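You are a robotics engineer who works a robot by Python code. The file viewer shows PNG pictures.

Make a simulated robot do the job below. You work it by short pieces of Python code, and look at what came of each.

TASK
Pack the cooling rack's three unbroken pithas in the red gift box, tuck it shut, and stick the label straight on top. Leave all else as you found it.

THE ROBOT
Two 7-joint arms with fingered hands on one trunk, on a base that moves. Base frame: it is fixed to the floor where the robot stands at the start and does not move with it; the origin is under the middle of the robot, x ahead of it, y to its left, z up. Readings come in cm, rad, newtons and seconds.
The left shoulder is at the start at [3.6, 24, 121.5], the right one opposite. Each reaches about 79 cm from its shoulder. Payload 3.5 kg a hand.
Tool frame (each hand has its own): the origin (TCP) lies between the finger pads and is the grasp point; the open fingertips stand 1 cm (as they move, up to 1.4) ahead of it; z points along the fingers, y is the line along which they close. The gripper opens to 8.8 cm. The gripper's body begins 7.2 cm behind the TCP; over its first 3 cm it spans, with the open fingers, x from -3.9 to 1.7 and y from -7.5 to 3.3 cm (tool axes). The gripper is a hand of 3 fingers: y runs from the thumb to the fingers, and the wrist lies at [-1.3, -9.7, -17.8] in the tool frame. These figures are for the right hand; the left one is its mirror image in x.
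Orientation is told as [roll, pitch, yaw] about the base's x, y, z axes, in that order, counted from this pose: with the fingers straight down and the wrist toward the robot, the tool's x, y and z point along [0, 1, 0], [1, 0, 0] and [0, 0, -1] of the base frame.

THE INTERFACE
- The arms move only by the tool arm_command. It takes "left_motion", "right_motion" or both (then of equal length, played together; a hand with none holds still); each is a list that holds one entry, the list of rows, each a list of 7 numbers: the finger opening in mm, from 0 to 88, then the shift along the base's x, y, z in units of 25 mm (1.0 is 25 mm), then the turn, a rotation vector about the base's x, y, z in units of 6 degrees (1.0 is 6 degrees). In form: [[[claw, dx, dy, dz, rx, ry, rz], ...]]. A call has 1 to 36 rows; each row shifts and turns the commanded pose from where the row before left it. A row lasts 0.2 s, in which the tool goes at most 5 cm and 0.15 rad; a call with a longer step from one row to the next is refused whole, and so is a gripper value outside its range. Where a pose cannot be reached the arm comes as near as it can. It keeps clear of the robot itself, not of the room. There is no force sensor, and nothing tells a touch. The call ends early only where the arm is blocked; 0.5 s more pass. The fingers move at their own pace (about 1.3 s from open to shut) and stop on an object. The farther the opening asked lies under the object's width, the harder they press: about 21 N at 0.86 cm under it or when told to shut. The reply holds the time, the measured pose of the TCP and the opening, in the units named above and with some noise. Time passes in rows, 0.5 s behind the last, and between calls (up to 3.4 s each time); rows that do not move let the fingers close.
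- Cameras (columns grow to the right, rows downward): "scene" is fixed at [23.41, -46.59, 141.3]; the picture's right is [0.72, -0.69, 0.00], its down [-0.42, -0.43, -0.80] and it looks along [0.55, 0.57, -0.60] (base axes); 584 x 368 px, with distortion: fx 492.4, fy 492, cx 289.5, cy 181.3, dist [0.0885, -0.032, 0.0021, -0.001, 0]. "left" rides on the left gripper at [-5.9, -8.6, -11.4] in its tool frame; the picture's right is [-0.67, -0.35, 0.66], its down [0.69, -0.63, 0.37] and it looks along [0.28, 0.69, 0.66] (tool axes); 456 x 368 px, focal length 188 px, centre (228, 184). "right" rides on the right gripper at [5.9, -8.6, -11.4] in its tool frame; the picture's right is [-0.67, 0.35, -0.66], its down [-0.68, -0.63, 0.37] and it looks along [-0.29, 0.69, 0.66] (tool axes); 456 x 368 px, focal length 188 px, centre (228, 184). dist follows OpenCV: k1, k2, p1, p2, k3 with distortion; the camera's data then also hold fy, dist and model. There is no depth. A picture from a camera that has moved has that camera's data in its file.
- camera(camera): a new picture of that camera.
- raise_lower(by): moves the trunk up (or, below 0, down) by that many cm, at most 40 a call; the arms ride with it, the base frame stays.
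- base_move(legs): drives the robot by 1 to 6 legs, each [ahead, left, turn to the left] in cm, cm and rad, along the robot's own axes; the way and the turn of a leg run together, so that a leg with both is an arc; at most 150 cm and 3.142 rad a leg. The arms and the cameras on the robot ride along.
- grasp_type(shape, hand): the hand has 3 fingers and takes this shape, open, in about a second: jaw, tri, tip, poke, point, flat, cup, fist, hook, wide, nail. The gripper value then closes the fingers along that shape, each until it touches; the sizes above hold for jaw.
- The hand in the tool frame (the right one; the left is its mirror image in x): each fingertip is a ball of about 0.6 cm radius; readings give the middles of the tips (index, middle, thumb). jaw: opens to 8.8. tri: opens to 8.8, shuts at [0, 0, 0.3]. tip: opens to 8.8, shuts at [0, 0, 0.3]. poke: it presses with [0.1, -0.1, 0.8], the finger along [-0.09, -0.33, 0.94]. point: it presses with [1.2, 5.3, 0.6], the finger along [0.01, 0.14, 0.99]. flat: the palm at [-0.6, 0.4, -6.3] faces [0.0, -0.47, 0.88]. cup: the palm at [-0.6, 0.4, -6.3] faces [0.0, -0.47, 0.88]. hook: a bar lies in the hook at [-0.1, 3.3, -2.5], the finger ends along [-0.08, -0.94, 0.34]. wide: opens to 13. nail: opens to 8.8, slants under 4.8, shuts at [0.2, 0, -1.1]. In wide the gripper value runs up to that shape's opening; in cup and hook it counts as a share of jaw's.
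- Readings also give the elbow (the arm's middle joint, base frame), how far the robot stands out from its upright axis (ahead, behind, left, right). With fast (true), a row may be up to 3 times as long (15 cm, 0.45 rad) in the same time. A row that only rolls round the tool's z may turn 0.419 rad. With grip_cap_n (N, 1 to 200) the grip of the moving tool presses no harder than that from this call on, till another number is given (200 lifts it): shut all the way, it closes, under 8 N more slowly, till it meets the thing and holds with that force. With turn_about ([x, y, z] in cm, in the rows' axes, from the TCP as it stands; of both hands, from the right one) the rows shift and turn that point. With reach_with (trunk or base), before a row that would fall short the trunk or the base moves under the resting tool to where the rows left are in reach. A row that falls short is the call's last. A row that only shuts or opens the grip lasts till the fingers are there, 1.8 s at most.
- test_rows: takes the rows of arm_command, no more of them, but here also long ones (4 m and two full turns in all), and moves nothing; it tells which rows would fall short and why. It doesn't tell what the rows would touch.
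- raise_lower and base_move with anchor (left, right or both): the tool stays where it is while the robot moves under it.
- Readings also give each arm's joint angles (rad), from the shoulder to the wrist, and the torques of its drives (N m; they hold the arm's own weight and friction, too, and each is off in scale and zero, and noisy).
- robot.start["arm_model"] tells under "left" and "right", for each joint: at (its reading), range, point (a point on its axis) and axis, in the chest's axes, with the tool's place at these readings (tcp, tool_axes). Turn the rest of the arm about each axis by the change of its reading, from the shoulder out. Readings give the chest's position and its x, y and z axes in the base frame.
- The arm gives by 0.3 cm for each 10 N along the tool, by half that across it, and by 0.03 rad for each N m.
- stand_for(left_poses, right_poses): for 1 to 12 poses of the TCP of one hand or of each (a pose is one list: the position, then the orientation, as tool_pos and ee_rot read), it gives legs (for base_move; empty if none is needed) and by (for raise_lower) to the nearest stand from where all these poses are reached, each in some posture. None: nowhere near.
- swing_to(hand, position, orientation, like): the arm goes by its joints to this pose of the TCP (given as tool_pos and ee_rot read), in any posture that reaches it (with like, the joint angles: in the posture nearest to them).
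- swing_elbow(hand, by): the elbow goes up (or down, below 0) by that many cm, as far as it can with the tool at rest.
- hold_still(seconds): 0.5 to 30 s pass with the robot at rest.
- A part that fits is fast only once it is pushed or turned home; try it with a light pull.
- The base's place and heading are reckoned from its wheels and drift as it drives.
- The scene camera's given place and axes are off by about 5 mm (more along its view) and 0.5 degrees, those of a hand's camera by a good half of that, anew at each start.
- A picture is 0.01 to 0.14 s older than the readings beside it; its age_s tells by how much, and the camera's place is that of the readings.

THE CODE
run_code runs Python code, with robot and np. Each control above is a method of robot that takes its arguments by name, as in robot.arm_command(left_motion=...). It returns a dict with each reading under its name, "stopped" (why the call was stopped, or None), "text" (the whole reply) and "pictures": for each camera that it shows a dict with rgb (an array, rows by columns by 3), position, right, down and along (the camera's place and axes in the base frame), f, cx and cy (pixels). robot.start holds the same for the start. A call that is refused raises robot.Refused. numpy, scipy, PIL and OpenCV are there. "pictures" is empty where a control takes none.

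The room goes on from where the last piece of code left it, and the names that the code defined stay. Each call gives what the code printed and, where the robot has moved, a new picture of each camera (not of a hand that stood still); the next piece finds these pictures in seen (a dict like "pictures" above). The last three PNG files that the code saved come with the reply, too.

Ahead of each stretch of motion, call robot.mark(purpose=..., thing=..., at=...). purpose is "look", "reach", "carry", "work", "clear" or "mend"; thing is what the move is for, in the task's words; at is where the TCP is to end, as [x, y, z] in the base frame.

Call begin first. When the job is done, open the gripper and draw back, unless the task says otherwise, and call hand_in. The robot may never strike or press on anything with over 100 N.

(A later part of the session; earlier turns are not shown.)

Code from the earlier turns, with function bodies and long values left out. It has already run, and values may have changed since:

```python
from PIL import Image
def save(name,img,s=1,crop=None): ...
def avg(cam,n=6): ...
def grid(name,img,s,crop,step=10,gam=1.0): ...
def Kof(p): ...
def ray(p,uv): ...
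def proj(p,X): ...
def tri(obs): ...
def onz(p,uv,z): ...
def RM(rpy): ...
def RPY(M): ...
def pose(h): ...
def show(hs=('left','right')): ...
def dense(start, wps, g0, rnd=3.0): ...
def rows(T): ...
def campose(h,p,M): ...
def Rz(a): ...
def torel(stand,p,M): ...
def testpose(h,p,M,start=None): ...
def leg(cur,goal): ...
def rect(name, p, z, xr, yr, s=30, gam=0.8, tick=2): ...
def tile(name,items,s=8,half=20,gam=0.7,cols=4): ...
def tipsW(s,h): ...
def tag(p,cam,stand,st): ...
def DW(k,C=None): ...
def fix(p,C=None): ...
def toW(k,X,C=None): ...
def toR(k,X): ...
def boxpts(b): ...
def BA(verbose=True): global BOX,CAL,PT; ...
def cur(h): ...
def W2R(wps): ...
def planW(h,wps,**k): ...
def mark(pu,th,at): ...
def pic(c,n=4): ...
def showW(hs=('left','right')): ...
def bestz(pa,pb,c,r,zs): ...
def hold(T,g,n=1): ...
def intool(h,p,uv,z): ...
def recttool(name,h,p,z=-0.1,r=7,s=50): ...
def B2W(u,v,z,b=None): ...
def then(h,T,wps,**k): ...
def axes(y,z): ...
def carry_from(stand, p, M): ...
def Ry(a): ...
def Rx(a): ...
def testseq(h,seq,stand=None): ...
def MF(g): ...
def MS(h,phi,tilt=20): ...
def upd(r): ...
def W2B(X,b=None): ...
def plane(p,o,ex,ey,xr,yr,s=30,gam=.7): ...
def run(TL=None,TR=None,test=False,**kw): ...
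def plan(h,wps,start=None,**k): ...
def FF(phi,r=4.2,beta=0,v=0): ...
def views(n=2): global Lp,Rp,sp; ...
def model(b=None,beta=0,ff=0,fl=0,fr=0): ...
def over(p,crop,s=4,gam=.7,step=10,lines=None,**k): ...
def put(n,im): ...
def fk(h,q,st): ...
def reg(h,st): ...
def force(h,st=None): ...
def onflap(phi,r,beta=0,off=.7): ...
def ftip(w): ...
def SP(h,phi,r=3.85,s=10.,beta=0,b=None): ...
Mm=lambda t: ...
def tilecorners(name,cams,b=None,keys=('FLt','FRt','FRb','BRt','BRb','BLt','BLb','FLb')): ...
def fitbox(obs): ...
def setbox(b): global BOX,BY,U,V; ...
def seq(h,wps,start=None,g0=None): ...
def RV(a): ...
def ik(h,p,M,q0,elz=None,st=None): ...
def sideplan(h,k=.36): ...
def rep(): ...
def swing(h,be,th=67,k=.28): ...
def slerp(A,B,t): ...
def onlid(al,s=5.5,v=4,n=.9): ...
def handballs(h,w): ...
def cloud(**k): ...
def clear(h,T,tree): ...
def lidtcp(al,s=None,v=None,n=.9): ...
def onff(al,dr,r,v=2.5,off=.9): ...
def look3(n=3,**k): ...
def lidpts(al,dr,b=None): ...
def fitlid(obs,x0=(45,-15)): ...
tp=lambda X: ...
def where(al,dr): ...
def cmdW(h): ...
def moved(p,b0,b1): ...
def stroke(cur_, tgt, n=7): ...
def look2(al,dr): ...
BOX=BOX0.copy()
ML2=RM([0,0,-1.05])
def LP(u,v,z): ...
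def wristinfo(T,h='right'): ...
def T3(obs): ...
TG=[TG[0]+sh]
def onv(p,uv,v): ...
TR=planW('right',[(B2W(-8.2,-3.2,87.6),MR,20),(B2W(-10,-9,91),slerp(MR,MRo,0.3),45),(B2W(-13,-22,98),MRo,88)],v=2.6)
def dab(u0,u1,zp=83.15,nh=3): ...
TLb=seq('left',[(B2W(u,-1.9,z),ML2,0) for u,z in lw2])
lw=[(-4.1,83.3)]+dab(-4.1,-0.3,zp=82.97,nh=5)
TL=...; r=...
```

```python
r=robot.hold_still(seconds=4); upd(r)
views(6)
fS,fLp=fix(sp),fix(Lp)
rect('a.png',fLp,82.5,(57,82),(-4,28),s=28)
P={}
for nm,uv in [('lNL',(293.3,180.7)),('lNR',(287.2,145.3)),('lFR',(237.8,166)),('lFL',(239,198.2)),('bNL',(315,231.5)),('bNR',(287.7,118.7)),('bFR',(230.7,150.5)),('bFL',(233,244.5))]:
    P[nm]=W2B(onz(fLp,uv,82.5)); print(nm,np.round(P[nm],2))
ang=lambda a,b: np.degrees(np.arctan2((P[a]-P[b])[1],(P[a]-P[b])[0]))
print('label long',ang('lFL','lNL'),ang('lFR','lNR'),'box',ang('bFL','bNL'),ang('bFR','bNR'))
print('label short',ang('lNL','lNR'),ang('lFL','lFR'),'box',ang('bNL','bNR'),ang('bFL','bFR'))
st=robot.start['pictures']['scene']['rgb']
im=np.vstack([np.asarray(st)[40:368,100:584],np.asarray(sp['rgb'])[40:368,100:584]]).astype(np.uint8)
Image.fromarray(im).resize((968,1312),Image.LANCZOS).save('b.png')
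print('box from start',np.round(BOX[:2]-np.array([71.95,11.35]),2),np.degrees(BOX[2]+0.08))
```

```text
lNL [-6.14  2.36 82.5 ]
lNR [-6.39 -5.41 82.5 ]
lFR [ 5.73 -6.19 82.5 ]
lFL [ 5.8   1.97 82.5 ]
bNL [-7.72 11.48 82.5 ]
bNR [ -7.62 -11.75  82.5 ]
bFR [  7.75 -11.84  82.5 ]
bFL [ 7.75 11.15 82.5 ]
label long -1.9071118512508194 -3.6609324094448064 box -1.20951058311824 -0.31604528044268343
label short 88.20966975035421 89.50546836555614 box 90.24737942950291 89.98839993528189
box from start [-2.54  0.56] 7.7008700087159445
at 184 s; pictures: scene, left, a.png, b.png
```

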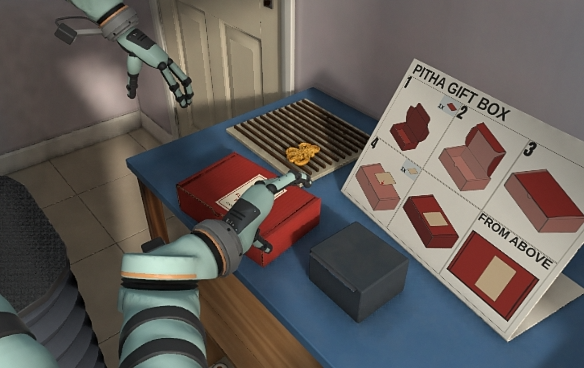

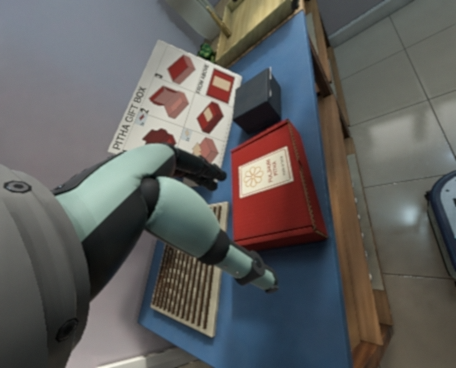

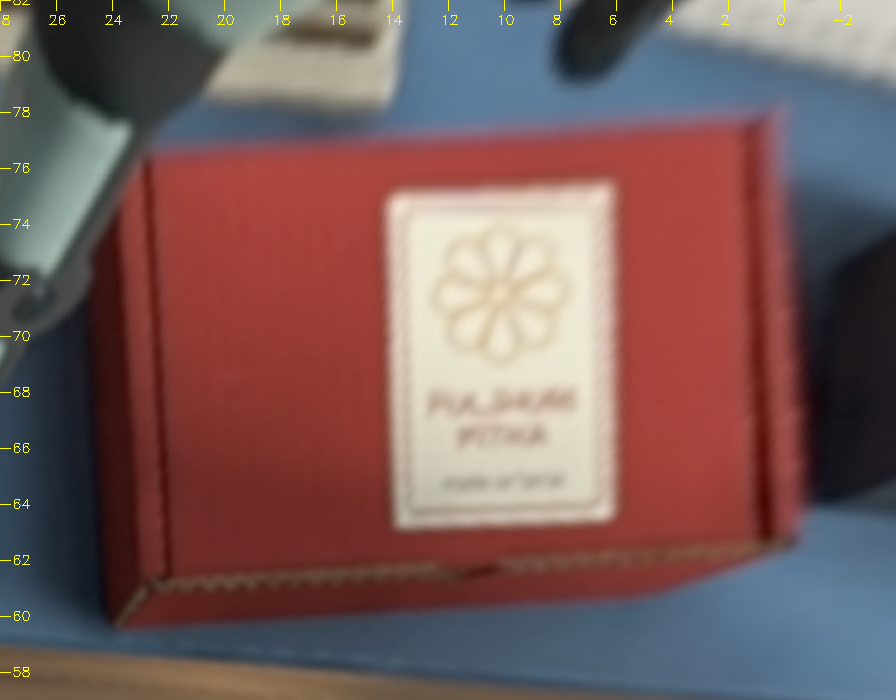

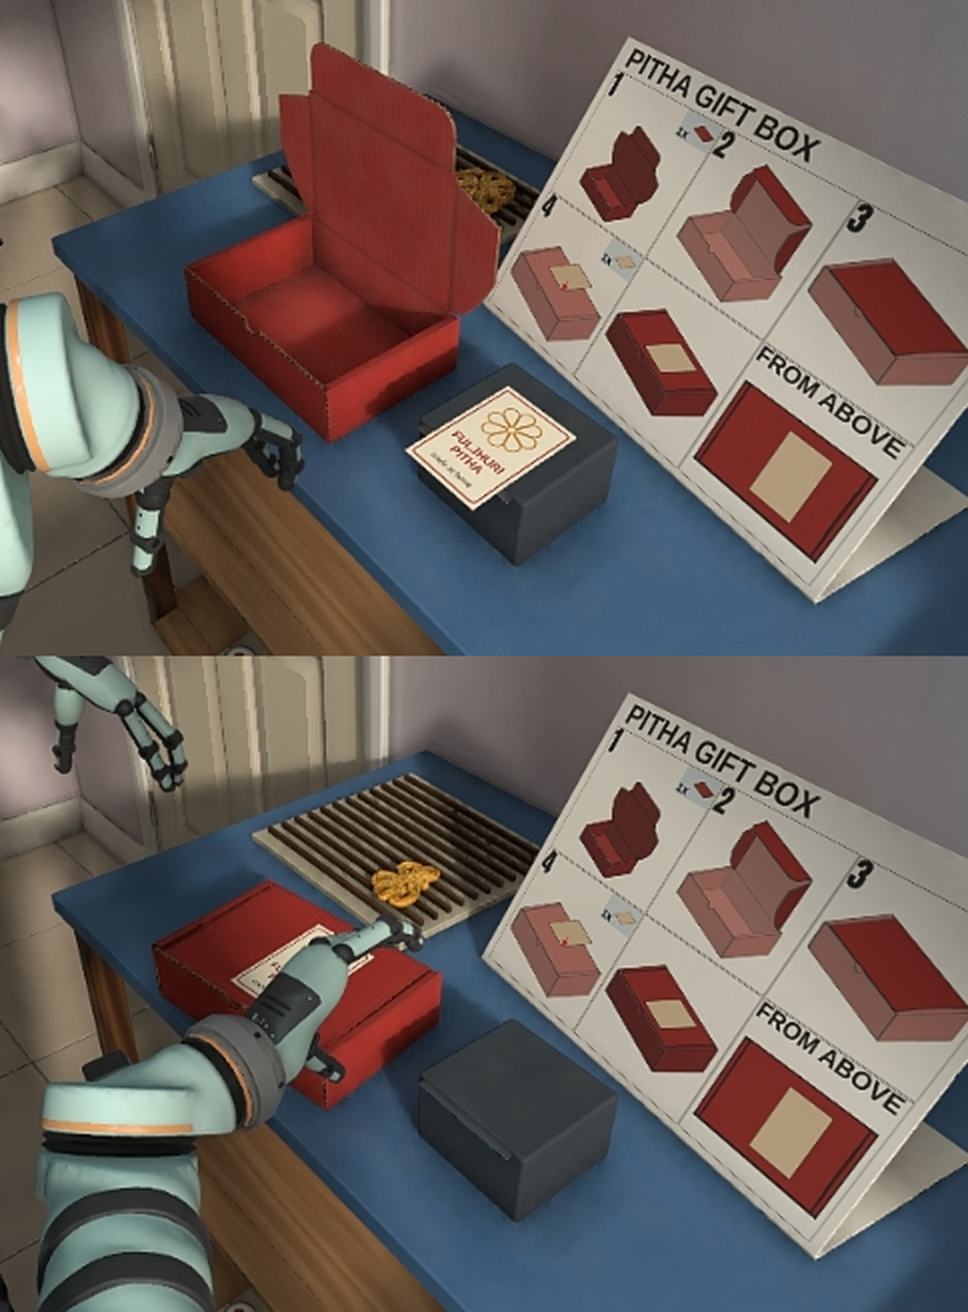

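Request:
hand_in()

```text
Handed in.
```

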